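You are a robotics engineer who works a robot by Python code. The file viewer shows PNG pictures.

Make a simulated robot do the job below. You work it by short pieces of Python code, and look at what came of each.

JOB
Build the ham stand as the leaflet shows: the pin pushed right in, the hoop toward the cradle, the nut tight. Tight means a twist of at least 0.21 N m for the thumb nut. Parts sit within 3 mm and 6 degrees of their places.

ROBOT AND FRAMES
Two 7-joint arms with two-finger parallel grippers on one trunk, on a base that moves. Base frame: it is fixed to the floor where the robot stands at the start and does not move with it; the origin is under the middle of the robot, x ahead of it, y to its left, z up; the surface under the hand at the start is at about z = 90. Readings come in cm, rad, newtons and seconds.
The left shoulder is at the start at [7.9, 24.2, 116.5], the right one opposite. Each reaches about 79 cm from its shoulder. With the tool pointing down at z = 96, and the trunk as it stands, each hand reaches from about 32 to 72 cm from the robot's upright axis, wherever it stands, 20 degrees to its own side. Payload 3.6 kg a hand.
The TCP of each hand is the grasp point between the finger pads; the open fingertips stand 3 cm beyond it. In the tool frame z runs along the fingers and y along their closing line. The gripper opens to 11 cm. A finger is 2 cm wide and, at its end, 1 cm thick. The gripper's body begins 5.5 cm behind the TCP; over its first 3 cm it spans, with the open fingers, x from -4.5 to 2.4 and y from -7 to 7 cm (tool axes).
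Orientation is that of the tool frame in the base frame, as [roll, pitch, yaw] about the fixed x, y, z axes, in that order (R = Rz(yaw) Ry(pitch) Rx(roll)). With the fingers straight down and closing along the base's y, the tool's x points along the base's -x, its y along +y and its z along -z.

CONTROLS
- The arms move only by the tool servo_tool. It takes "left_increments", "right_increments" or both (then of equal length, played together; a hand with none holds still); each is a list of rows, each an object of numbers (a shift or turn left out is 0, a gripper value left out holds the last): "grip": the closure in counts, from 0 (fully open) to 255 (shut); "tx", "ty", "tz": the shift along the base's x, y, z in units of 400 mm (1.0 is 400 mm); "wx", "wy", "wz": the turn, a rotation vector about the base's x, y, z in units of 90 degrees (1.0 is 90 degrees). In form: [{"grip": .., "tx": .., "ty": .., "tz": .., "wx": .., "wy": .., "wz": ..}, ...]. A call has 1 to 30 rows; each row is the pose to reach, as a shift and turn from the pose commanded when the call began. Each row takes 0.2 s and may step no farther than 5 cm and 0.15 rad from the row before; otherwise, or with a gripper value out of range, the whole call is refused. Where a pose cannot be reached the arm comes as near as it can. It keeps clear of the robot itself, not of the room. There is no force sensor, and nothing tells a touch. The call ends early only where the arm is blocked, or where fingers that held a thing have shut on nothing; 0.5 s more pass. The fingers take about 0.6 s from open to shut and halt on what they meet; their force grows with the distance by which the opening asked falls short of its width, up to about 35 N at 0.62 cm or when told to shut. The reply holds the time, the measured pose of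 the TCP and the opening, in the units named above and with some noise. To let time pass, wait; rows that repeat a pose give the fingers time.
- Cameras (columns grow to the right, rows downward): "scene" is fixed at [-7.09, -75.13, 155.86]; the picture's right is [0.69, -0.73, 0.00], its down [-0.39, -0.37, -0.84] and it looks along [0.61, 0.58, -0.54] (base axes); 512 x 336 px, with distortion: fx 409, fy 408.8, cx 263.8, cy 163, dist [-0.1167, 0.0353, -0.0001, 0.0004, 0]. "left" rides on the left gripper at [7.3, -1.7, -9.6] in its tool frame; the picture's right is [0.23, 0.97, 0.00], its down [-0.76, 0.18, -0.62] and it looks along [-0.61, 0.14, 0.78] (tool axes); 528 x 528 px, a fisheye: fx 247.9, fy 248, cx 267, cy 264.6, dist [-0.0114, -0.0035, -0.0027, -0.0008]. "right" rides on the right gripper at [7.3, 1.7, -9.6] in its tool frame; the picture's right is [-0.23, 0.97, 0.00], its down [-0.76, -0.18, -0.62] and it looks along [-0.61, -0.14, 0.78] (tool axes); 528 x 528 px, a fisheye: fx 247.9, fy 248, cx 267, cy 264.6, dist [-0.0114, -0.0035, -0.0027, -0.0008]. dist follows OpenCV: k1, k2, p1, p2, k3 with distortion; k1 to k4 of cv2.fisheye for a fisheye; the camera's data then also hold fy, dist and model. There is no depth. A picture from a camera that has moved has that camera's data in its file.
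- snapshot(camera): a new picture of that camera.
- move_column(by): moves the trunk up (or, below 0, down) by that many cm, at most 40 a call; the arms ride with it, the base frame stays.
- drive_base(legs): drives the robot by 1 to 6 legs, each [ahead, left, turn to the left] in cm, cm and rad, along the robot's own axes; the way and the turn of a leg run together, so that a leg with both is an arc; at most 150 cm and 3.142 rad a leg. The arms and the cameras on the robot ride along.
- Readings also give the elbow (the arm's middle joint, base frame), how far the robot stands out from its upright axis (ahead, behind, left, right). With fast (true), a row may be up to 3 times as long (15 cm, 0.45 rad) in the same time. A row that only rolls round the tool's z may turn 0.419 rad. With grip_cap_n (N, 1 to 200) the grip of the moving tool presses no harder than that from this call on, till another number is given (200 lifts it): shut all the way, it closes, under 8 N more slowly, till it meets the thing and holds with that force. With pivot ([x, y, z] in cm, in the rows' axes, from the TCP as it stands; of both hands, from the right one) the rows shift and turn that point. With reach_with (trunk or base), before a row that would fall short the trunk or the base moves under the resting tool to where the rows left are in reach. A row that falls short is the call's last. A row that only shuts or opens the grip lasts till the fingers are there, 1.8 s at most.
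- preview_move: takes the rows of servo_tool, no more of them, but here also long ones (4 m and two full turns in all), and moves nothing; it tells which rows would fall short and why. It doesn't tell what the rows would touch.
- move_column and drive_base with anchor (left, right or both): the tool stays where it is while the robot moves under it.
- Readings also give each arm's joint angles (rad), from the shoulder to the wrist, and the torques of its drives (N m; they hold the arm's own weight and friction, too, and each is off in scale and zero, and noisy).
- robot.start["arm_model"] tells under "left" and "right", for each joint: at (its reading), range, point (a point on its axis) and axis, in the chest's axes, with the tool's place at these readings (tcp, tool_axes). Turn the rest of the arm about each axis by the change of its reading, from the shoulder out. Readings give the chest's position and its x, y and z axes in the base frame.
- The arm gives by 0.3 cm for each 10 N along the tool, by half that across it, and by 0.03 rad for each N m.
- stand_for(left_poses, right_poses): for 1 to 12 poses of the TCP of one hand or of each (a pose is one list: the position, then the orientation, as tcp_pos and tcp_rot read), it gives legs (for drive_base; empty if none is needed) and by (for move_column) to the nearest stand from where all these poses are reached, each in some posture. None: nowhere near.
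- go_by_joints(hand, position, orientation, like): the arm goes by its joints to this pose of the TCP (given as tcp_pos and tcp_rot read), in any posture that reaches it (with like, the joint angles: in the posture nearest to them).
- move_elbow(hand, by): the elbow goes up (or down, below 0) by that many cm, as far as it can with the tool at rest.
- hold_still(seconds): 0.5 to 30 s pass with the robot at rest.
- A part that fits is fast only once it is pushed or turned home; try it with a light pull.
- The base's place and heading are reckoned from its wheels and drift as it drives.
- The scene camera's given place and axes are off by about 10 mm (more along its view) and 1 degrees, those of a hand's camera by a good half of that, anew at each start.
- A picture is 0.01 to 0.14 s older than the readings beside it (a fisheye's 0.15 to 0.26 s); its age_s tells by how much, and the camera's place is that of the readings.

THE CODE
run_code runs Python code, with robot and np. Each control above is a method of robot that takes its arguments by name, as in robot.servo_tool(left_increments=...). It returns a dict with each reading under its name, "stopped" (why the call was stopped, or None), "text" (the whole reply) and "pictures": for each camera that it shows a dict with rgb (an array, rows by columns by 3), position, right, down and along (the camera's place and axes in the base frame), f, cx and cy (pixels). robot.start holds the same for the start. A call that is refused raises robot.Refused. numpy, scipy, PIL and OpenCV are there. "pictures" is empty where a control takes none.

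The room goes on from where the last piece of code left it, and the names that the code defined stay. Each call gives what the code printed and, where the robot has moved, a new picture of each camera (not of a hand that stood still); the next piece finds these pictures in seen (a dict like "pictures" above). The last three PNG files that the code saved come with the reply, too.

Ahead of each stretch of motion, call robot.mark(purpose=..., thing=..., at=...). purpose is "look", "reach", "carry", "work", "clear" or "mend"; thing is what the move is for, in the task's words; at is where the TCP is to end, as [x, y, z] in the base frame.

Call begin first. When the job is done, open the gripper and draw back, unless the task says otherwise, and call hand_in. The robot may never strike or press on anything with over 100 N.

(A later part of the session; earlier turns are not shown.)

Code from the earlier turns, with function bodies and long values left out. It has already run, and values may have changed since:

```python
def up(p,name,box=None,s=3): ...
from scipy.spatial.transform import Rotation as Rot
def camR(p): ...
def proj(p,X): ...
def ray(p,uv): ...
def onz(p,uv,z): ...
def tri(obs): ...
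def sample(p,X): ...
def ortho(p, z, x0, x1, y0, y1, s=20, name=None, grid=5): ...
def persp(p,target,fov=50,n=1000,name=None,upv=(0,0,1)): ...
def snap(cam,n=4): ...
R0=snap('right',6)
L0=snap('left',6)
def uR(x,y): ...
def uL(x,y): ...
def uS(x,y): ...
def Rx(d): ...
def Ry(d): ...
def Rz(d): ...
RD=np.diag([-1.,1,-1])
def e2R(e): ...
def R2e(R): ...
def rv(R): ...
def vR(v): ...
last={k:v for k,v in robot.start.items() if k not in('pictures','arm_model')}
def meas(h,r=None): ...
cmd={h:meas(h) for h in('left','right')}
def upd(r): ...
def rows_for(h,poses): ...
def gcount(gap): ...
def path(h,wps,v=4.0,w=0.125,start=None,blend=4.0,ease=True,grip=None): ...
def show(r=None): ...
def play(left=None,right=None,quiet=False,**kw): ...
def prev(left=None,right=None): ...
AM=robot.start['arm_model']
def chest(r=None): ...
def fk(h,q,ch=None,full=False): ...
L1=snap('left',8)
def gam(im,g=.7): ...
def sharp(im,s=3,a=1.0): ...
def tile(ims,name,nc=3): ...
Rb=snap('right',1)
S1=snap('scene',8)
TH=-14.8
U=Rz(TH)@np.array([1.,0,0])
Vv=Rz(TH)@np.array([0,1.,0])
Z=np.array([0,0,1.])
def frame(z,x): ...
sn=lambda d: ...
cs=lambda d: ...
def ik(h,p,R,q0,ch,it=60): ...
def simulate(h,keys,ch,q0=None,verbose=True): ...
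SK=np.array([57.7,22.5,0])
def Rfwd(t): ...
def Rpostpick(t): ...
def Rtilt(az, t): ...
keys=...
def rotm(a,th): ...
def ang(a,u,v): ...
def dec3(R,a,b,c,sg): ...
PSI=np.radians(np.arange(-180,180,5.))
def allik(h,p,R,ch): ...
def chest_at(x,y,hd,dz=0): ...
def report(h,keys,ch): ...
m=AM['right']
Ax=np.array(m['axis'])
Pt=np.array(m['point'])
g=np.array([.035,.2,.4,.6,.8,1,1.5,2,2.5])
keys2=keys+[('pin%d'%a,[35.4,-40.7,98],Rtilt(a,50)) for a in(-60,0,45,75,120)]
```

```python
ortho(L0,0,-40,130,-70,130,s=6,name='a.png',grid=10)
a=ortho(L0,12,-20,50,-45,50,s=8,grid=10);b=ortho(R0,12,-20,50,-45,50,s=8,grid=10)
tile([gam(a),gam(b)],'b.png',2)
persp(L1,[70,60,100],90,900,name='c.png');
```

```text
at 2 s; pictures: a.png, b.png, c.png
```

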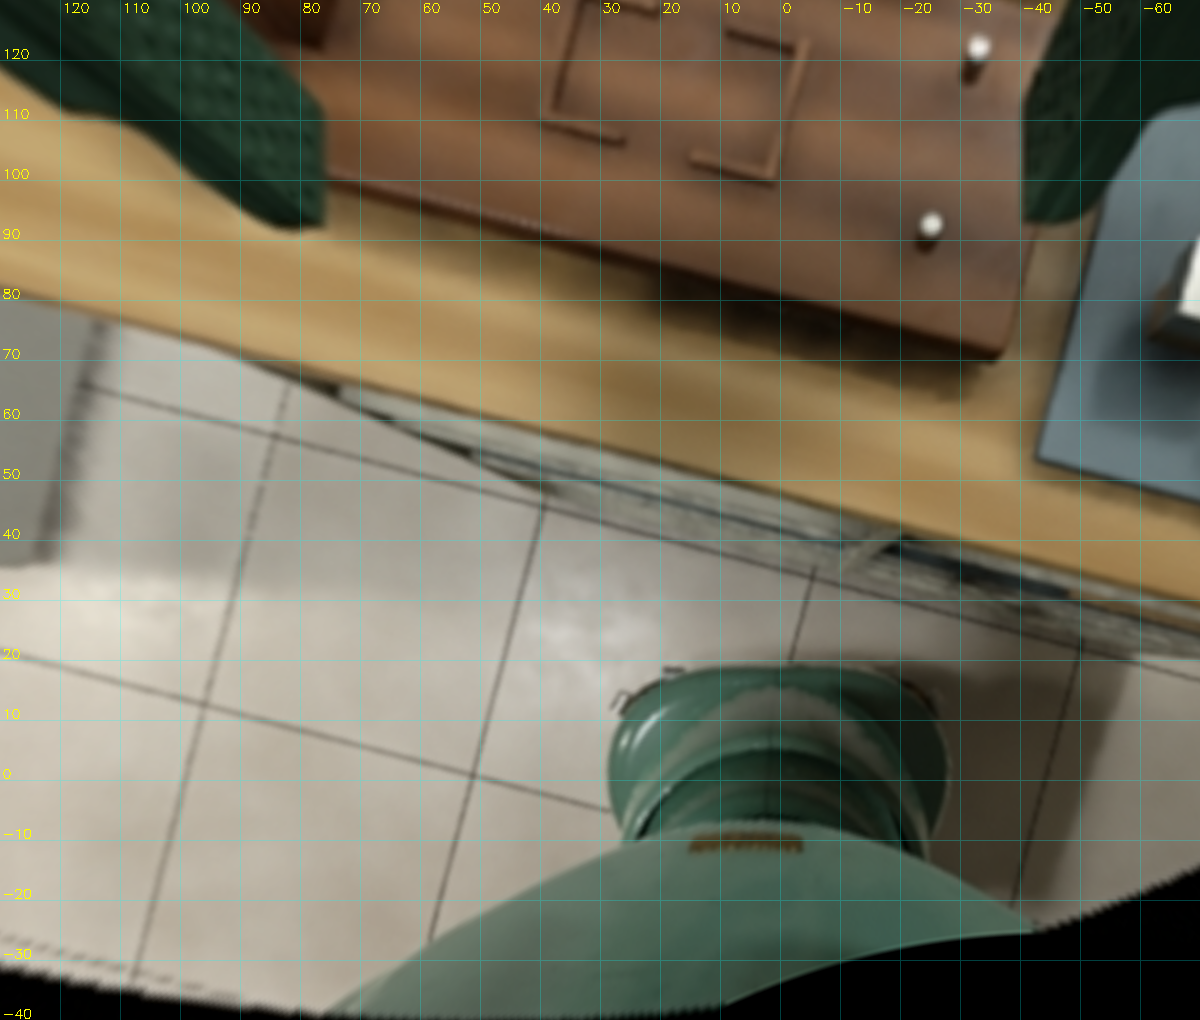

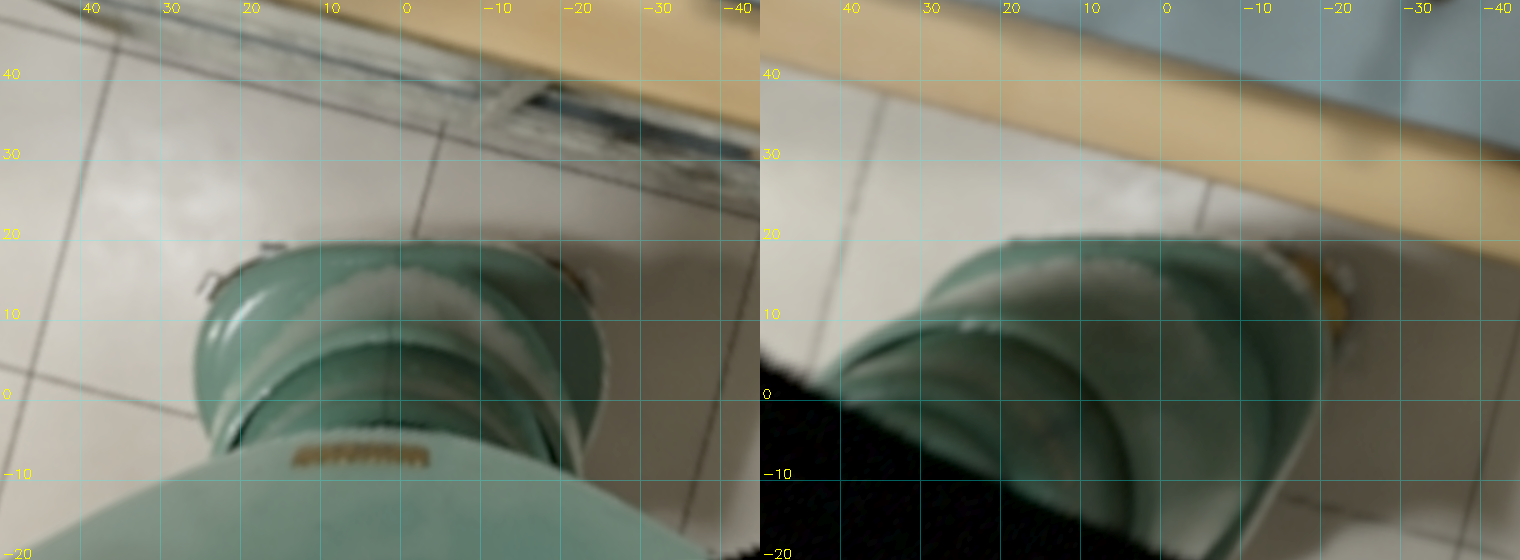

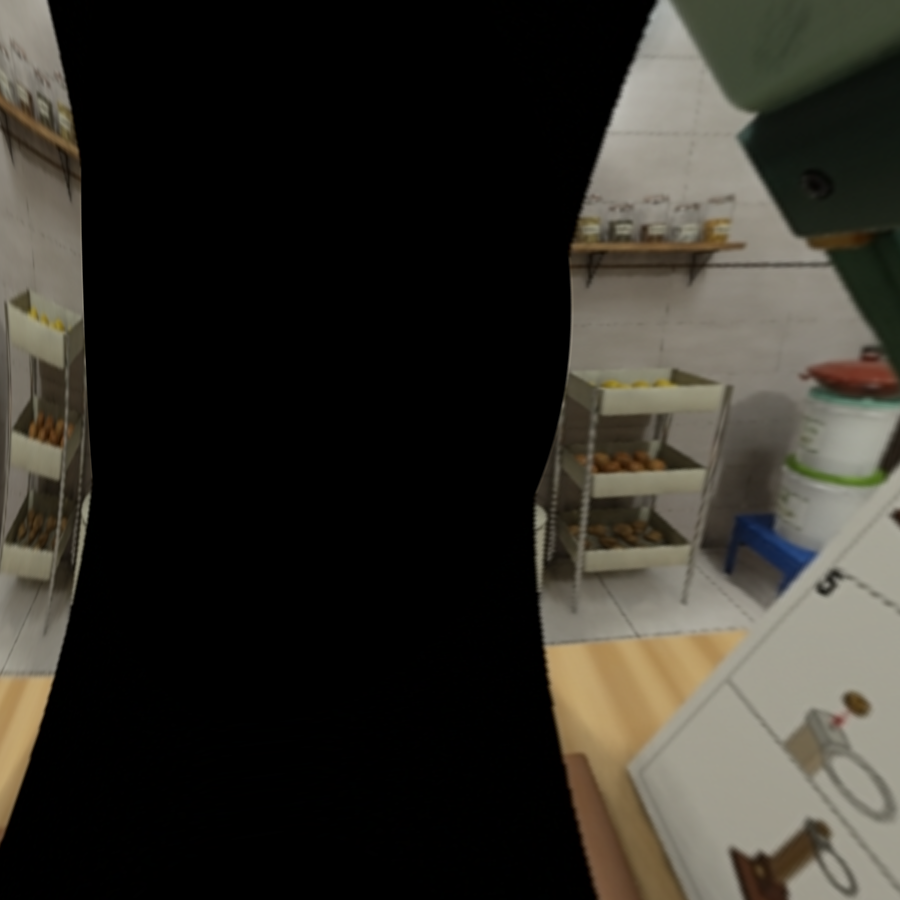

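```python
CAMP={'left':np.array([7.3,-1.7,-9.6]),'right':np.array([7.3,1.7,-9.6])}
def azv(a): return np.array([cs(a),sn(a),0.])
def obs_pose(tgt,azd,dist,zc,off=38,tilt=15):
    c=np.array(tgt,float)+dist*(-cs(azd)*U+sn(azd)*Vv);c[2]=zc
    R=frame(cs(tilt)*azv(TH-azd+off)-sn(tilt)*Z,-Z)
    return c-R@CAMP['left'],R
def best(h,p,R,ch,sg=-1,q3max=-.5):
    q,mg,d,E=allik(h,p,R,ch);k=(q[:,5]*sg>0)&(q[:,2]<q3max)
    if not k.any(): return -1,None,d
    i=np.argmax(mg[k]);return mg[k][i],q[k][i],d
K=[('postpick',[51,-35.5,94],Rpostpick(20)),('postins',SK+Z*110,Rfwd(20)),('postin2',SK+Z*103,Rfwd(20)),('back',SK-6*U+Z*105,Rfwd(20)),
('pinpre',SK-11*U+Z*96,Rfwd(45)),('pinin',SK-5*U+Z*96,Rfwd(45)),
('hooppick',[41.8,-22,97],Rpostpick(15)),('hoopup',[41.8,-22,100],Rpostpick(15)),('hoopon',SK+Z*121,Rpostpick(15)),('nutpick',[58.5,-54.5,95],Rz(-45)@RD),('nuton',SK+Z*121,Rz(60)@RD),('cradle',[56,-47,96],Rz(TH)@RD),('cradleon',[49,-10,99],Rz(TH)@RD),('tray',[64,-37,94],Rz(-87)@RD),('trayon',[52,3,96],Rz(TH-90)@RD)]
for st in[(3.5,2.5,28,12),(3.5,2.5,28,16),(4,4,24,14),(4,3,22,10)]:
    ch=chest_at(*st);print(st)
    for nm,p,R in K+[('pin%d'%a,np.array([35.4,-40.7,101])-1.5*azv(a),Rtilt(a,45)) for a in(-135,-105,-75,-15,30,75,120,165,195)]+[('hoopP2',[41.8,-22,99],Rtilt(75,15)@Rz(180)),('hoopO2',SK+Z*121,Rtilt(75,15)@Rz(180))]:
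        m_,q,d=best('right',p,R,ch);print('  %-9s m %.2f d %.1f'%(nm,m_,d),None if q is None else q.round(1))
    report('left',[('obsLow',*obs_pose(SK,58,20,99)),('obsHigh',*obs_pose(SK,65,20,117))],ch)
```

```text
(3.5, 2.5, 28, 12)
  postpick  m 0.65 d 42.6 [ 1.3  1.9 -1.9  1.8  2.2 -0.8  2.1]
  postins   m 0.33 d 49.5 [ 0.9 -0.1 -1.   1.4  0.4 -2.5  2.3]
  postin2   m 0.40 d 51.7 [ 1.  -0.  -1.3  1.3  0.6 -2.5  2.6]
  back      m 0.26 d 50.2 [ 0.8 -0.1 -1.1  1.4  0.4 -2.6  2.5]
  pinpre    m 0.25 d 51.0 [ 0.8 -0.1 -1.1  1.3  0.8 -2.5  2.7]
  pinin     m 0.38 d 51.6 [ 1.  -0.  -1.2  1.3  0.9 -2.4  2.6]
  hooppick  m 0.10 d 26.8 [-0.6  2.4 -0.7  2.4 -0.9 -0.4 -0.7]
  hoopup    m 0.05 d 25.5 [-0.5  2.5 -0.8  2.5 -1.1 -0.3 -0.5]
  hoopon    m 0.71 d 51.1 [ 1.6  0.3 -1.1  1.3  2.1 -2.1 -2.3]
  nutpick   m 0.47 d 56.4 [ 1.4  1.6 -2.   0.9  2.4 -1.2  0.8]
  nuton     m 0.49 d 55.4 [ 1.8  0.2 -1.3  1.   2.4 -2.3  1.2]
  cradle    m 0.75 d 49.5 [ 1.2  1.8 -1.7  1.4  2.1 -1.2  0.6]
  cradleon  m 0.28 d 31.8 [ 1.   1.3 -1.2  2.2  1.8 -1.7  2.2]
  tray      m 0.84 d 51.3 [ 1.1  1.5 -1.5  1.3  2.  -1.3  2.2]
  trayon    m 0.63 d 40.0 [ 1.2  0.8 -1.4  1.9  1.8 -1.8 -2.4]
  pin-135   m 0.33 d 32.9 [-0.4  2.2 -0.7  2.2  2.  -1.2  0.4]
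  pin-105   m 0.07 d 26.2 [-0.7  2.4 -0.6  2.4  1.3 -0.9  0.7]
  pin-75    m -1.00 d 21.0 None
  pin-15    m 0.03 d 25.1 [-1.   2.  -1.2  2.5 -0.2 -2.1  0.9]
  pin30     m 0.42 d 35.1 [-0.7  2.  -1.5  2.1 -1.  -1.8  0.5]
  pin75     m 0.55 d 43.1 [-0.4  2.  -1.6  1.7 -1.8 -1.6  0.3]
  pin120    m 0.48 d 46.2 [-0.6  2.1 -1.2  1.6 -2.3 -1.5  0.2]
  pin165    m 0.21 d 43.7 [ 1.3  1.9 -1.8  1.7  2.7 -2.   1.1]
  pin195    m 0.47 d 39.1 [ 0.7  1.9 -1.4  1.9  2.4 -1.9  0.8]
  hoopP2    m 0.06 d 25.9 [ 2.2  2.3 -2.3  2.5  1.7 -1.6 -0. ]
  hoopO2    m 0.74 d 51.1 [ 1.7  0.3 -1.2  1.3  2.1 -2.1  0.8]
obsLow    d 57.6  | [ 1.3  0.3 -1.5  0.8 -0.4  0.6  1.3] m0.69 q3[-2.5,2.6] n40 | [ 1.1  0.2 -0.8  0.8  2.2 -0.8 -1.1] m0.59 q3[-2.5,2.6] n40
obsHigh   d 57.2  | [ 1.6  0.3 -1.6  0.8 -0.6  0.8  1.6] m0.70 q3[-2.5,2.5] n37 | [ 1.4  0.2 -0.9  0.8  2.2 -1.1 -0.7] m0.61 q3[-2.5,2.5] n38
(3.5, 2.5, 28, 16)
  postpick  m 0.56 d 44.6 [ 1.2  1.8 -2.   1.7  2.3 -0.7  2. ]
  postins   m 0.39 d 51.3 [ 1.  -0.  -1.2  1.3  0.6 -2.5  2.5]
  postin2   m 0.37 d 53.9 [ 1.  -0.  -1.4  1.1  0.5 -2.3  2.6]
  back      m 0.28 d 52.3 [ 0.9 -0.1 -1.2  1.2  0.5 -2.5  2.6]
  pinpre    m 0.28 d 53.1 [ 0.9 -0.1 -1.3  1.2  0.9 -2.3  2.7]
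  pinin     m 0.36 d 53.8 [ 1.  -0.  -1.4  1.1  0.9 -2.1  2.6]
  hooppick  m 0.20 d 29.4 [-0.8  2.4 -0.5  2.3 -0.7 -0.4 -0.8]
  hoopup    m 0.13 d 27.8 [-0.7  2.4 -0.6  2.4 -0.8 -0.4 -0.7]
  hoopon    m 0.67 d 51.2 [ 1.5  0.3 -1.   1.3  2.  -2.1 -2.3]
  nutpick   m 0.57 d 57.8 [ 0.1  1.4 -0.6  0.8  2.3 -1.2  0.8]
  nuton     m 0.57 d 55.5 [ 1.7  0.2 -1.4  1.   2.3 -2.2  1. ]
  cradle    m 0.71 d 51.0 [ 1.   1.7 -1.7  1.3  2.1 -1.   0.5]
  cradleon  m 0.37 d 34.0 [ 0.8  1.2 -1.1  2.1  1.7 -1.7  2.1]
  tray      m 0.89 d 53.2 [ 0.7  1.4 -1.1  1.2  2.  -1.3  2.1]
  trayon    m 0.58 d 42.2 [ 0.6  0.6 -0.7  1.8  1.6 -2.2 -2.4]
  pin-135   m 0.42 d 35.2 [-0.6  2.1 -0.5  2.1  2.  -1.2  0.5]
  pin-105   m 0.18 d 28.9 [-0.8  2.2 -0.5  2.3  1.4 -1.2  0.7]
  pin-75    m -1.00 d 24.2 None
  pin-15    m 0.12 d 27.3 [-0.9  1.9 -1.1  2.4 -0.2 -1.9  0.6]
  pin30     m 0.48 d 36.6 [-0.6  1.9 -1.5  2.  -1.  -1.7  0.3]
  pin75     m 0.65 d 44.4 [-0.3  1.9 -1.6  1.7 -1.9 -1.4  0.3]
  pin120    m 0.46 d 47.7 [-0.7  2.  -1.1  1.5 -2.4 -1.4  0.2]
  pin165    m 0.29 d 45.4 [ 1.7  1.9 -2.2  1.6  2.6 -2.1  1.1]
  pin195    m 0.54 d 41.1 [ 0.9  1.8 -1.6  1.8  2.3 -1.9  0.8]
  hoopP2    m 0.15 d 28.3 [-0.7  2.4 -0.6  2.4 -0.8 -0.4  2.4]
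  hoopO2    m 0.76 d 51.2 [ 1.7  0.4 -1.4  1.3  2.1 -1.8  0.7]
obsLow    d 59.8  | [ 1.   0.  -0.5  0.4 -1.6  1.   1.2] m0.40 q3[-2.6,2.5] n52 | [ 1.   0.  -0.5  0.4  2.1 -1.  -1.4] m0.40 q3[-2.6,2.5] n53
obsHigh   d 58.3  | [ 1.5  0.2 -1.6  0.7 -0.6  0.9  1.5] m0.64 q3[-2.5,2.5] n42 | [ 1.3  0.2 -0.9  0.7  2.3 -1.1 -0.9] m0.56 q3[-2.5,2.5] n43
(4, 4, 24, 14)
  postpick  m 0.61 d 44.4 [ 1.2  1.8 -1.9  1.7  2.3 -0.8  2. ]
  postins   m 0.34 d 50.3 [ 1.  -0.1 -1.2  1.4  0.5 -2.5  2.5]
  postin2   m 0.35 d 52.7 [ 1.  -0.  -1.4  1.2  0.6 -2.4  2.6]
  back      m 0.26 d 51.1 [ 0.9 -0.1 -1.3  1.3  0.6 -2.6  2.7]
  pinpre    m 0.25 d 51.9 [ 0.9 -0.2 -1.3  1.3  0.9 -2.4  2.7]
  pinin     m 0.35 d 52.6 [ 1.  -0.1 -1.4  1.2  0.9 -2.2  2.6]
  hooppick  m 0.17 d 28.9 [-0.7  2.4 -0.5  2.3 -0.8 -0.3 -0.9]
  hoopup    m 0.12 d 27.4 [-0.6  2.4 -0.6  2.4 -1.  -0.3 -0.7]
  hoopon    m 0.64 d 51.5 [ 1.6  0.3 -1.1  1.3  2.  -2.1 -2.4]
  nutpick   m 0.72 d 58.0 [ 0.3  1.4 -0.6  0.8  2.1 -1.4  0.8]
  nuton     m 0.51 d 55.7 [ 1.8  0.1 -1.4  1.   2.3 -2.2  1. ]
  cradle    m 0.72 d 51.1 [ 0.8  1.7 -1.3  1.3  2.1 -1.1  0.6]
  cradleon  m 0.36 d 33.5 [ 1.1  1.2 -1.3  2.2  1.7 -1.7  2.1]
  tray      m 0.87 d 53.1 [ 0.9  1.3 -1.2  1.2  1.9 -1.4  2.1]
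  trayon    m 0.61 d 41.5 [ 0.8  0.6 -0.9  1.8  1.7 -2.2 -2.4]
  pin-135   m 0.41 d 34.9 [-0.5  2.1 -0.5  2.1  2.  -1.3  0.5]
  pin-105   m 0.15 d 28.3 [-0.8  2.4 -0.5  2.4  1.4 -1.   0.7]
  pin-75    m -1.00 d 23.2 None
  pin-15    m 0.09 d 26.6 [-1.   2.1 -1.1  2.4 -0.2 -1.9  0.7]
  pin30     m 0.47 d 36.3 [-0.6  2.  -1.5  2.  -1.1 -1.7  0.4]
  pin75     m 0.58 d 44.3 [-0.1  2.  -1.6  1.7 -2.1 -1.4  0.4]
  pin120    m 0.44 d 47.7 [-0.7  2.1 -1.   1.5 -2.4 -1.5  0.2]
  pin165    m 0.23 d 45.4 [ 1.4  1.8 -1.9  1.6  2.6 -2.1  1.1]
  pin195    m 0.49 d 41.0 [ 0.6  1.8 -1.2  1.8  2.4 -1.9  0.8]
  hoopP2    m 0.14 d 27.9 [-0.6  2.4 -0.6  2.4 -0.9 -0.3  2.4]
  hoopO2    m 0.71 d 51.5 [ 1.7  0.3 -1.4  1.3  2.1 -1.8  0.7]
obsLow    d 56.1  | [ 1.2  0.4 -1.5  0.9 -0.3  0.5  1.2] m0.81 q3[-2.5,2.5] n40 | [ 0.9  0.3 -0.8  0.9  2.2 -0.8 -1.1] m0.70 q3[-2.5,2.5] n41
obsHigh   d 55.0  | [ 1.6  0.5 -1.6  1.  -0.6  0.7  1.7] m0.85 q3[-2.5,2.5] n35 | [ 1.3  0.3 -0.9  1.   2.1 -1.  -0.7] m0.72 q3[-2.5,2.5] n36
(4, 3, 22, 10)
  postpick  m 0.67 d 42.1 [ 1.5  1.8 -1.9  1.8  2.1 -1.   2.2]
  postins   m 0.27 d 50.4 [ 1.1 -0.1 -1.1  1.4  0.6 -2.6  2.4]
  postin2   m 0.31 d 52.2 [ 1.1 -0.1 -1.4  1.2  0.8 -2.5  2.7]
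  back      m 0.18 d 50.8 [ 0.9 -0.2 -1.2  1.3  0.5 -2.6  2.5]
  pinpre    m 0.18 d 51.4 [ 0.9 -0.2 -1.3  1.3  1.  -2.6  2.8]
  pinin     m 0.30 d 52.1 [ 1.1 -0.1 -1.4  1.2  1.1 -2.3  2.7]
  hooppick  m 0.08 d 26.5 [-0.5  2.5 -0.6  2.4 -0.8 -0.2 -0.9]
  hoopup    m 0.04 d 25.4 [ 2.6  2.3 -2.5  2.5  2.  -2.1 -3. ]
  hoopon    m 0.59 d 53.1 [ 1.8  0.2 -1.2  1.2  2.2 -2.  -2.4]
  nutpick   m 0.65 d 56.1 [ 0.6  1.5 -0.9  0.9  2.2 -1.4  0.9]
  nuton     m 0.40 d 57.3 [ 1.9 -0.  -1.4  0.8  2.4 -2.3  1. ]
  cradle    m 0.79 d 49.3 [ 1.2  1.7 -1.6  1.4  2.1 -1.3  0.7]
  cradleon  m 0.31 d 32.4 [ 1.5  1.2 -1.6  2.2  1.9 -1.7  2.2]
  tray      m 0.80 d 51.4 [ 1.4  1.4 -1.7  1.3  2.  -1.4  2.2]
  trayon    m 0.66 d 40.7 [ 1.2  0.7 -1.3  1.9  1.8 -2.  -2.3]
  pin-135   m 0.32 d 32.7 [-0.3  2.2 -0.6  2.2  2.1 -1.4  0.5]
  pin-105   m 0.05 d 25.7 [-0.6  2.5 -0.5  2.5  1.5 -1.1  0.6]
  pin-75    m -1.00 d 20.0 None
  pin-15    m -1.00 d 23.3 None
  pin30     m 0.36 d 33.5 [-0.8  2.1 -1.4  2.2 -1.  -1.9  0.5]
  pin75     m 0.44 d 41.9 [-0.1  2.1 -1.6  1.8 -2.1 -1.4  0.4]
  pin120    m 0.38 d 45.5 [-0.5  2.2 -1.1  1.6 -2.5 -1.5  0.3]
  pin165    m 0.14 d 43.3 [ 0.9  1.9 -1.4  1.7  2.7 -2.   1.1]
  pin195    m 0.40 d 38.9 [ 0.2  1.9 -0.9  1.9  2.5 -1.9  0.8]
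  hoopP2    m 0.05 d 25.7 [ 2.3  2.1 -2.4  2.5  1.8 -1.6  0. ]
  hoopO2    m 0.61 d 53.0 [ 1.8  0.2 -1.4  1.2  2.2 -1.9  0.7]
obsLow    d 53.5  | [ 1.3  0.6 -1.6  1.2 -0.3  0.4  1.4] m0.97 q3[-2.5,2.5] n37 | [ 1.   0.4 -0.8  1.2  2.  -0.7 -0.9] m0.82 q3[-2.5,2.5] n39
obsHigh   d 53.6  | [ 1.7  0.6 -1.6  1.1 -0.6  0.7  1.8] m0.96 q3[-2.5,2.5] n35 | [ 1.3  0.4 -0.7  1.1  2.  -1.1 -0.5] m0.79 q3[-2.5,2.5] n38
at 2 s; pictures: none, as the robot has not moved
```

```python
for st in[(8.5,19,12,14),(7,18,18,14),(7,20,22,14),(6,15,18,14)]:
    ch=chest_at(*st);print(st)
    for nm,p,R in K[:6]+[('pin%d'%a,np.array([35.4,-40.7,101])-1.5*azv(a),Rtilt(a,45)) for a in(-165,-135,-105,-75)]+[('hoopP',[41.8,-22,99],Rtilt(75,0)),('hoopO',SK+Z*121,Rtilt(75,0)),('hoopP2',[41.8,-22,99],Rtilt(-105,0)),('hoopO2',SK+Z*121,Rtilt(-105,0))]:
        m_,q,d=best('right',p,R,ch);print('  %-9s m %.2f d %.1f'%(nm,m_,d),None if q is None else q.round(1))
    report('left',[('obsLow',*obs_pose(SK,78,20,99)),('obsHigh',*obs_pose(SK,80,20,117))],ch)
```

```text
(8.5, 19, 12, 14)
  postpick  m -1.00 d 52.6 None
  postins   m 0.46 d 40.2 [ 0.7  0.1 -1.   1.9  0.1 -2.4  2. ]
  postin2   m 0.54 d 43.2 [ 0.7  0.1 -1.2  1.7  0.2 -2.3  2.2]
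  back      m 0.43 d 40.7 [ 0.5  0.  -1.2  1.9  0.  -2.4  2.2]
  pinpre    m 0.40 d 41.7 [ 0.4 -0.  -1.1  1.8  0.4 -2.4  2.3]
  pinin     m 0.50 d 43.0 [ 0.6  0.1 -1.1  1.7  0.6 -2.4  2.4]
  pin-165   m 0.60 d 48.5 [ 1.2  1.6 -1.7  1.5  2.3 -2.2  0.6]
  pin-135   m 0.69 d 41.5 [-0.1  1.8 -0.7  1.8  1.9 -1.7  0.2]
  pin-105   m 0.40 d 34.8 [-0.4  2.1 -0.8  2.1  1.3 -1.2  0.2]
  pin-75    m 0.25 d 30.8 [-0.7  2.3 -0.9  2.3  0.4 -1.1  0.7]
  hoopP     m 0.23 d 32.3 [-0.4  2.3 -0.6  2.2  1.6 -0.3  2.8]
  hoopO     m 0.43 d 47.9 [ 1.8  0.3 -1.4  1.5  2.4 -2.2 -2.3]
  hoopP2    m 0.30 d 32.3 [-0.4  2.2 -0.6  2.2  1.6 -0.4 -0.4]
  hoopO2    m 0.43 d 47.9 [ 1.8  0.3 -1.4  1.5  2.4 -2.2  0.9]
obsLow    d 52.6  | [ 1.2  0.5 -1.6  1.2 -0.3  0.4  1.2] m0.90 q3[-2.5,0.3] n34 | [ 0.8  0.4 -0.8  1.2  2.1 -0.8 -1. ] m0.76 q3[-2.5,0.5] n33
obsHigh   d 48.9  | [ 1.5  0.6 -1.5  1.4 -0.8  0.5  2. ] m1.00 q3[-2.6,0.1] n32 | [ 1.2  0.5 -0.9  1.4  2.  -0.8 -0.5] m0.87 q3[-2.6,0.3] n32
(7, 18, 18, 14)
  postpick  m 0.29 d 52.2 [ 1.7  1.7 -2.3  1.2  2.6 -1.1  1.6]
  postins   m 0.49 d 39.7 [ 0.6  0.1 -0.9  1.9  0.1 -2.4  2. ]
  postin2   m 0.56 d 42.7 [ 0.6  0.2 -1.   1.8  0.1 -2.2  2.1]
  back      m 0.45 d 40.3 [ 0.5  0.1 -1.1  1.9  0.  -2.4  2.1]
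  pinpre    m 0.41 d 41.2 [ 0.4  0.  -1.   1.8  0.4 -2.5  2.3]
  pinin     m 0.52 d 42.5 [ 0.5  0.1 -1.   1.8  0.5 -2.3  2.3]
  pin-165   m 0.61 d 48.1 [ 1.3  1.8 -1.8  1.5  2.3 -2.1  0.5]
  pin-135   m 0.68 d 41.1 [ 0.2  1.9 -1.1  1.8  1.9 -1.6  0.2]
  pin-105   m 0.39 d 34.4 [-0.4  2.1 -0.9  2.1  1.2 -1.   0.3]
  pin-75    m 0.24 d 30.6 [-0.8  2.3 -0.9  2.3  0.3 -1.1  0.9]
  hoopP     m 0.21 d 31.8 [ 0.1  2.1 -1.   2.2  1.6 -0.6  2.8]
  hoopO     m 0.42 d 47.2 [ 1.8  0.5 -1.5  1.5  2.4 -2.2 -2.3]
  hoopP2    m 0.29 d 31.8 [-0.4  2.3 -0.8  2.2  1.5 -0.2 -0.3]
  hoopO2    m 0.42 d 47.2 [ 1.8  0.5 -1.5  1.5  2.4 -2.2  0.9]
obsLow    d 56.5  | [ 1.2  0.3 -1.5  0.9 -0.5  0.7  1.2] m0.67 q3[-2.6,0.4] n36 | [ 1.   0.2 -0.9  0.9  2.3 -0.9 -1.2] m0.58 q3[-2.6,0.5] n33
obsHigh   d 53.0  | [ 1.6  0.4 -1.6  1.2 -0.6  0.6  1.7] m0.78 q3[-2.6,0.2] n34 | [ 1.3  0.3 -1.   1.2  2.1 -0.9 -0.6] m0.69 q3[-2.6,0.2] n31
(7, 20, 22, 14)
  postpick  m 0.34 d 53.6 [-0.8  1.9 -0.7  1.1 -2.5 -1.   0.9]
  postins   m 0.48 d 36.7 [ 0.5  0.2 -0.8  2.   0.  -2.3  1.9]
  postin2   m 0.62 d 39.9 [ 0.4  0.2 -0.9  1.9 -0.  -2.2  2. ]
  back      m 0.52 d 37.5 [ 0.4  0.1 -0.9  2.  -0.1 -2.3  2. ]
  pinpre    m 0.44 d 38.5 [ 0.3  0.1 -0.9  2.   0.3 -2.4  2.2]
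  pinin     m 0.54 d 39.8 [ 0.3  0.1 -0.8  1.9  0.3 -2.3  2.1]
  pin-165   m 0.64 d 49.3 [ 1.3  1.8 -1.9  1.4  2.2 -2.   0.4]
  pin-135   m 0.65 d 42.1 [ 0.6  1.9 -1.5  1.8  1.8 -1.6  0.1]
  pin-105   m 0.44 d 35.6 [-0.3  2.1 -1.1  2.1  1.1 -0.9  0.2]
  pin-75    m 0.31 d 32.3 [-0.8  2.2 -1.1  2.2  0.2 -1.   0.9]
  hoopP     m 0.32 d 32.6 [-0.2  2.2 -1.   2.2  1.6 -0.2  2.5]
  hoopO     m 0.41 d 44.4 [ 1.9  0.6 -1.6  1.7  2.5 -2.  -2.3]
  hoopP2    m 0.32 d 32.6 [-0.2  2.2 -1.   2.2  1.6 -0.2 -0.6]
  hoopO2    m 0.41 d 44.4 [ 1.9  0.6 -1.6  1.7  2.5 -2.   0.8]
obsLow    d 57.9  | [ 1.2  0.1 -1.6  0.8 -0.5  0.7  1.2] m0.50 q3[-2.5,0.2] n35 | [ 1.1  0.  -1.   0.8  2.4 -0.9 -1.3] m0.45 q3[-2.5,0.2] n30
obsHigh   d 54.5  | [ 1.6  0.2 -1.5  1.1 -0.7  0.7  1.8] m0.63 q3[-2.5,0.1] n34 | [ 1.3  0.2 -1.1  1.1  2.3 -0.9 -0.7] m0.57 q3[-2.5,0.1] n30
(6, 15, 18, 14)
  postpick  m 0.36 d 50.7 [ 1.5  1.7 -2.1  1.3  2.5 -1.   1.7]
  postins   m 0.45 d 42.5 [ 0.7  0.1 -1.   1.8  0.2 -2.4  2.1]
  postin2   m 0.53 d 45.3 [ 0.7  0.1 -1.2  1.6  0.2 -2.3  2.3]
  back      m 0.41 d 43.1 [ 0.6  0.  -1.1  1.7  0.1 -2.4  2.2]
  pinpre    m 0.37 d 44.0 [ 0.5 -0.  -1.1  1.7  0.5 -2.5  2.4]
  pinin     m 0.50 d 45.2 [ 0.7  0.1 -1.1  1.6  0.6 -2.4  2.4]
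  pin-165   m 0.57 d 46.7 [ 1.2  1.7 -1.7  1.6  2.3 -2.1  0.6]
  pin-135   m 0.62 d 39.9 [-0.1  1.9 -0.8  1.9  1.9 -1.5  0.3]
  pin-105   m 0.34 d 33.1 [-0.5  2.2 -0.8  2.2  1.3 -1.1  0.3]
  pin-75    m 0.17 d 28.9 [-0.9  2.4 -0.8  2.3  0.4 -1.1  0.9]
  hoopP     m 0.13 d 30.9 [-0.6  2.4 -0.6  2.3  0.6 -0.1 -2.4]
  hoopO     m 0.45 d 49.7 [ 1.7  0.3 -1.4  1.4  2.4 -2.2 -2.3]
  hoopP2    m 0.25 d 30.9 [-0.5  2.3 -0.6  2.3  1.3 -0.2 -0. ]
  hoopO2    m 0.45 d 49.7 [ 1.7  0.3 -1.4  1.4  2.4 -2.2  0.9]
obsLow    d 57.8  | [ 1.3  0.2 -1.5  0.8 -0.4  0.8  1.2] m0.65 q3[-2.5,2.5] n39 | [ 1.   0.2 -0.8  0.8  2.3 -1.  -1.2] m0.56 q3[-2.5,2.5] n37
obsHigh   d 54.5  | [ 1.6  0.4 -1.6  1.1 -0.6  0.7  1.7] m0.79 q3[-2.5,0.2] n33 | [ 1.2  0.3 -0.8  1.1  2.2 -1.1 -0.7] m0.66 q3[-2.5,0.4] n32
at 2 s; pictures: none, as the robot has not moved
```

```python
Rpp=Rpostpick(20);ppre=np.array([51,-35.5,94.])-17*Rpp[:,2]
robot.mark(purpose='reach',thing='post',at=[51,-35.5,94])
r=upd(robot.move_column(by=14));print(r['text'])
for h in cmd: cmd[h]=(cmd[h][0]+14*Z,cmd[h][1])
show()
R2=snap('right',6);L2=snap('left',6);S2=snap('scene',6)
q,mg,d,E=allik('right',ppre,Rpp,chest())
k=(q[:,5]<0)&(q[:,2]<0);print(np.c_[q[k],mg[k],E[k]].round(2))
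```

```text
t: 4.7
left_tcp_pos: [62.41, 6.33, 132.95]
left_tcp_rot: [-3.135, 0.767, 2.865]
left_finger_gap: 11.0
left_joint angles: [1.744, 0.326, -1.206, 1.363, 1.59, -1.684, 1.225]
left_joint torques: [15.53, 0.5, 7.43, 0.1, -0.24, 0.42, 0.03]
left_elbow: [34.5, 31.51, 135.09]
right_tcp_pos: [33.94, -45.75, 133.59]
right_tcp_rot: [3.141, 0.001, 3.141]
right_finger_gap: 11.0
right_joint angles: [1.911, -0.232, 1.152, 1.763, 0.126, 2.594, 0.415]
right_joint torques: [14.57, -1.06, -5.22, -0.72, -0.05, -0.04, 0.12]
right_elbow: [33.55, -19.65, 140.21]
trunk travel left (down, up): [-42.1, 34.2]
robot x, y, heading: [-0.19, -0.13, 0.003]
stands out: [66.9, 29.9, 39.1, 52.8]
chest position: [2.35, -0.06, 130.79]
chest axes: [[0.9981, 0.0, -0.0618], [0.0, 1.0, 0.0001], [0.0618, -0.0001, 0.9981]]
t 4.7 stopped None base [-0.19, -0.13, 0.003] chest [2.35, -0.06, 130.79]
left [ 62.41   6.33 132.95] err [-0.017 -0.019 -0.215] rerr [-0.25  0.13 -0.11] gap 11.0 
   q [1.744, 0.326, -1.206, 1.363, 1.59, -1.684, 1.225] tau [15.53, 0.5, 7.43, 0.1, -0.24, 0.42, 0.03] elbow [34.5, 31.51, 135.09]
right [ 33.94 -45.75 133.59] err [-0.03  0.12 -0.14] rerr [-0.   -0.06  0.  ] gap 11.0 
   q [1.911, -0.232, 1.152, 1.763, 0.126, 2.594, 0.415] tau [14.57, -1.06, -5.22, -0.72, -0.05, -0.04, 0.12] elbow [33.55, -19.65, 140.21]
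[[  1.73   1.16  -1.8    1.41   2.39  -1.52   2.45   0.47  19.46 -51.62 131.51]
 [  1.6    1.16  -1.61   1.41   2.35  -1.59   2.5    0.5   19.31 -51.7  130.02]
 [  1.46   1.16  -1.42   1.41   2.31  -1.66   2.55   0.45  19.23 -51.67 128.52]
 [  1.33   1.15  -1.23   1.41   2.28  -1.74   2.59   0.41  19.21 -51.52 127.03]
 [  1.21   1.12  -1.06   1.41   2.25  -1.82   2.64   0.36  19.26 -51.26 125.55]
 [  1.11   1.09  -0.9    1.41   2.23  -1.9    2.68   0.32  19.36 -50.88 124.1 ]
 [  1.03   1.06  -0.75   1.41   2.2   -1.98   2.72   0.28  19.53 -50.4  122.68]
 [  0.96   1.01  -0.63   1.41   2.19  -2.07   2.77   0.23  19.75 -49.81 121.32]
 [  0.9    0.97  -0.51   1.41   2.17  -2.16   2.81   0.19  20.04 -49.12 120.02]
 [  0.86   0.92  -0.41   1.41   2.16  -2.25   2.86   0.14  20.37 -48.33 118.78]
 [  0.83   0.87  -0.32   1.41   2.16  -2.35   2.91   0.09  20.77 -47.45 117.63]
 [  0.81   0.82  -0.24   1.41   2.17  -2.46   2.97   0.03  21.21 -46.49 116.56]
 [  2.2    1.    -2.56   1.41   2.68  -1.21   2.17   0.    21.03 -49.53 138.49]
 [  2.14   1.04  -2.44   1.41   2.61  -1.26   2.23   0.12  20.61 -50.16 137.2 ]
 [  2.06   1.08  -2.31   1.41   2.55  -1.32   2.29   0.26  20.24 -50.69 135.84]
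 [  1.97   1.11  -2.15   1.41   2.49  -1.38   2.35   0.37  19.92 -51.11 134.44]
 [  1.86   1.14  -1.99   1.41   2.44  -1.45   2.4    0.42  19.66 -51.42 132.99]
 [ -0.79   2.57  -0.08   1.41  -2.82  -1.     1.57   0.    25.8  -41.43 145.6 ]]
at 5 s; pictures: scene, right, left
```

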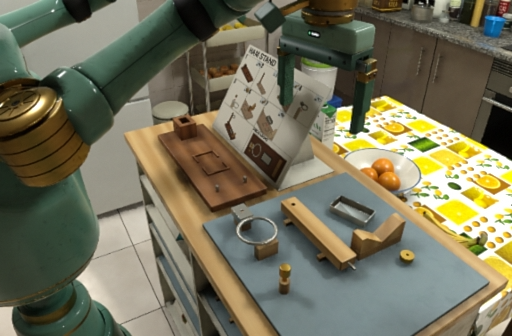

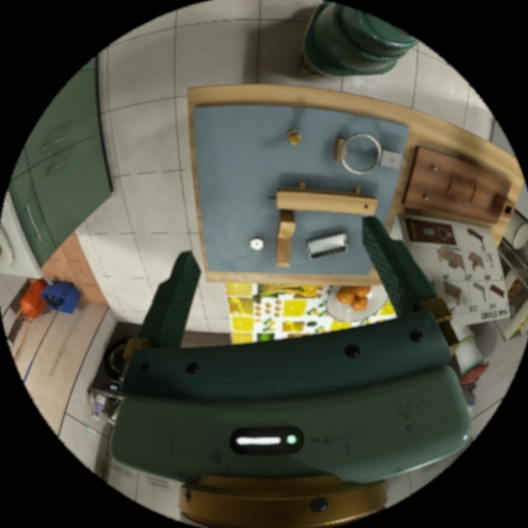

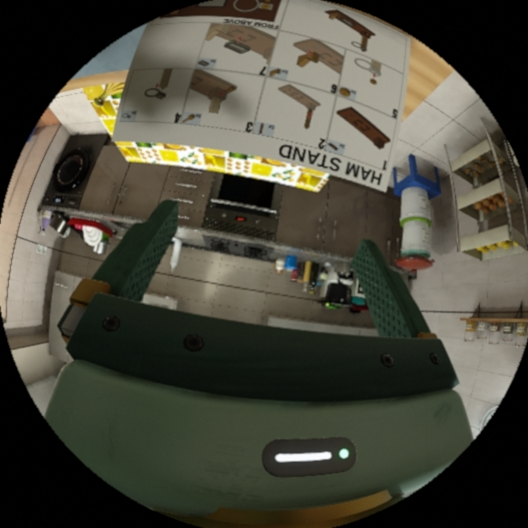

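```python
def chest_at(x,y,hd,dz=0):
    return np.array([x,y,0])+Rz(hd)@np.array([6.24-.264*dz,0,116.83+dz]),Rz(hd)@Ry(9.5-.425*dz)
def tag(p,h=None,st=0):
    p['st']=st
    if h: p['tool']=meas(h);p['gap']=last[h+'_finger_gap'];p['q']=last[h+'_joint angles'];p['ch']=chest();p['cmd']=cmd[h]
    return p
tag(R2,'right');tag(L2,'left')
cmd['left']=meas('left')
try:
    r=upd(robot.go_by_joints(hand='right',position=ppre.tolist(),orientation=R2e(Rpp).tolist(),like=[1.6,1.16,-1.61,1.41,2.35,-1.59,2.5]))
    cmd['right']=(ppre,Rpp);print(r['text']);show()
except robot.Refused as e: print('refused',e)
```

```text
t: 11.9
left_tcp_pos: [62.36, 6.26, 133.13]
left_tcp_rot: [-3.138, 0.769, 2.866]
left_finger_gap: 11.0
left_joint angles: [1.749, 0.326, -1.204, 1.361, 1.593, -1.688, 1.227]
left_joint torques: [14.66, 0.21, 7.01, -0.08, -0.25, 0.33, 0.06]
left_elbow: [34.5, 31.51, 135.09]
right_tcp_pos: [49.64, -41.22, 109.92]
right_tcp_rot: [-3.138, -0.349, 1.313]
right_finger_gap: 11.0
right_joint angles: [1.567, 1.161, -1.566, 1.408, 2.344, -1.613, 2.515]
right_joint torques: [13.73, -0.45, 7.24, 1.14, 0.35, 0.07, 0.04]
right_elbow: [19.16, -51.21, 129.76]
trunk travel left (down, up): [-42.1, 34.2]
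robot x, y, heading: [-0.19, -0.13, 0.003]
stands out: [66.8, 29.9, 39.1, 57.9]
chest position: [2.33, -0.11, 130.63]
chest axes: [[0.9981, 0.0, -0.062], [0.0, 1.0, 0.0002], [0.062, -0.0002, 0.9981]]
t 11.9 stopped None base [-0.19, -0.13, 0.003] chest [2.33, -0.11, 130.63]
left [ 62.36   6.26 133.13] err [-0.05 -0.07  0.18] rerr [ 0.09 -0.14  0.18] gap 11.0 
   q [1.749, 0.326, -1.204, 1.361, 1.593, -1.688, 1.227] tau [14.66, 0.21, 7.01, -0.08, -0.25, 0.33, 0.06] elbow [34.5, 31.51, 135.09]
right [ 49.64 -41.22 109.92] err [ 0.125 -0.099 -0.055] rerr [0.05 0.19 0.1 ] gap 11.0 
   q [1.567, 1.161, -1.566, 1.408, 2.344, -1.613, 2.515] tau [13.73, -0.45, 7.24, 1.14, 0.35, 0.07, 0.04] elbow [19.16, -51.21, 129.76]
at 12 s; pictures: scene, right
```

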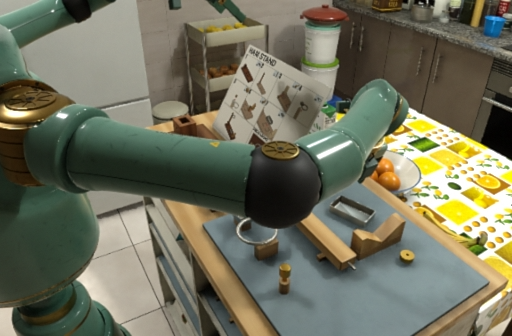

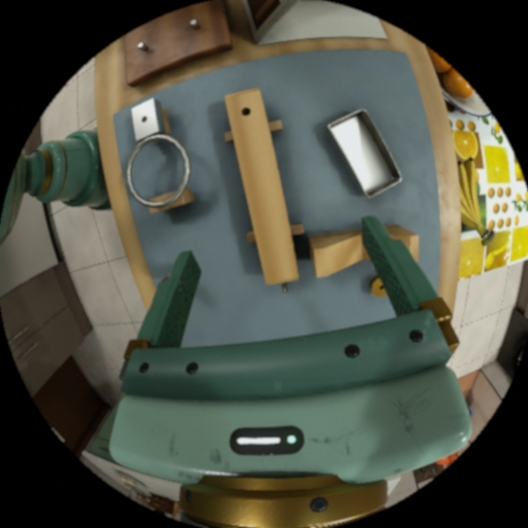

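```python
R3=tag(snap('right',8),'right');S3=snap('scene',4)
up(R3,'a.png',(100,0,440,310),4)
up(S2,'b.png',(110,90,310,240),7)
up(R2,'c.png',(180,80,528,300),4)
```

```text
at 12 s; pictures: a.png, b.png, c.png
```

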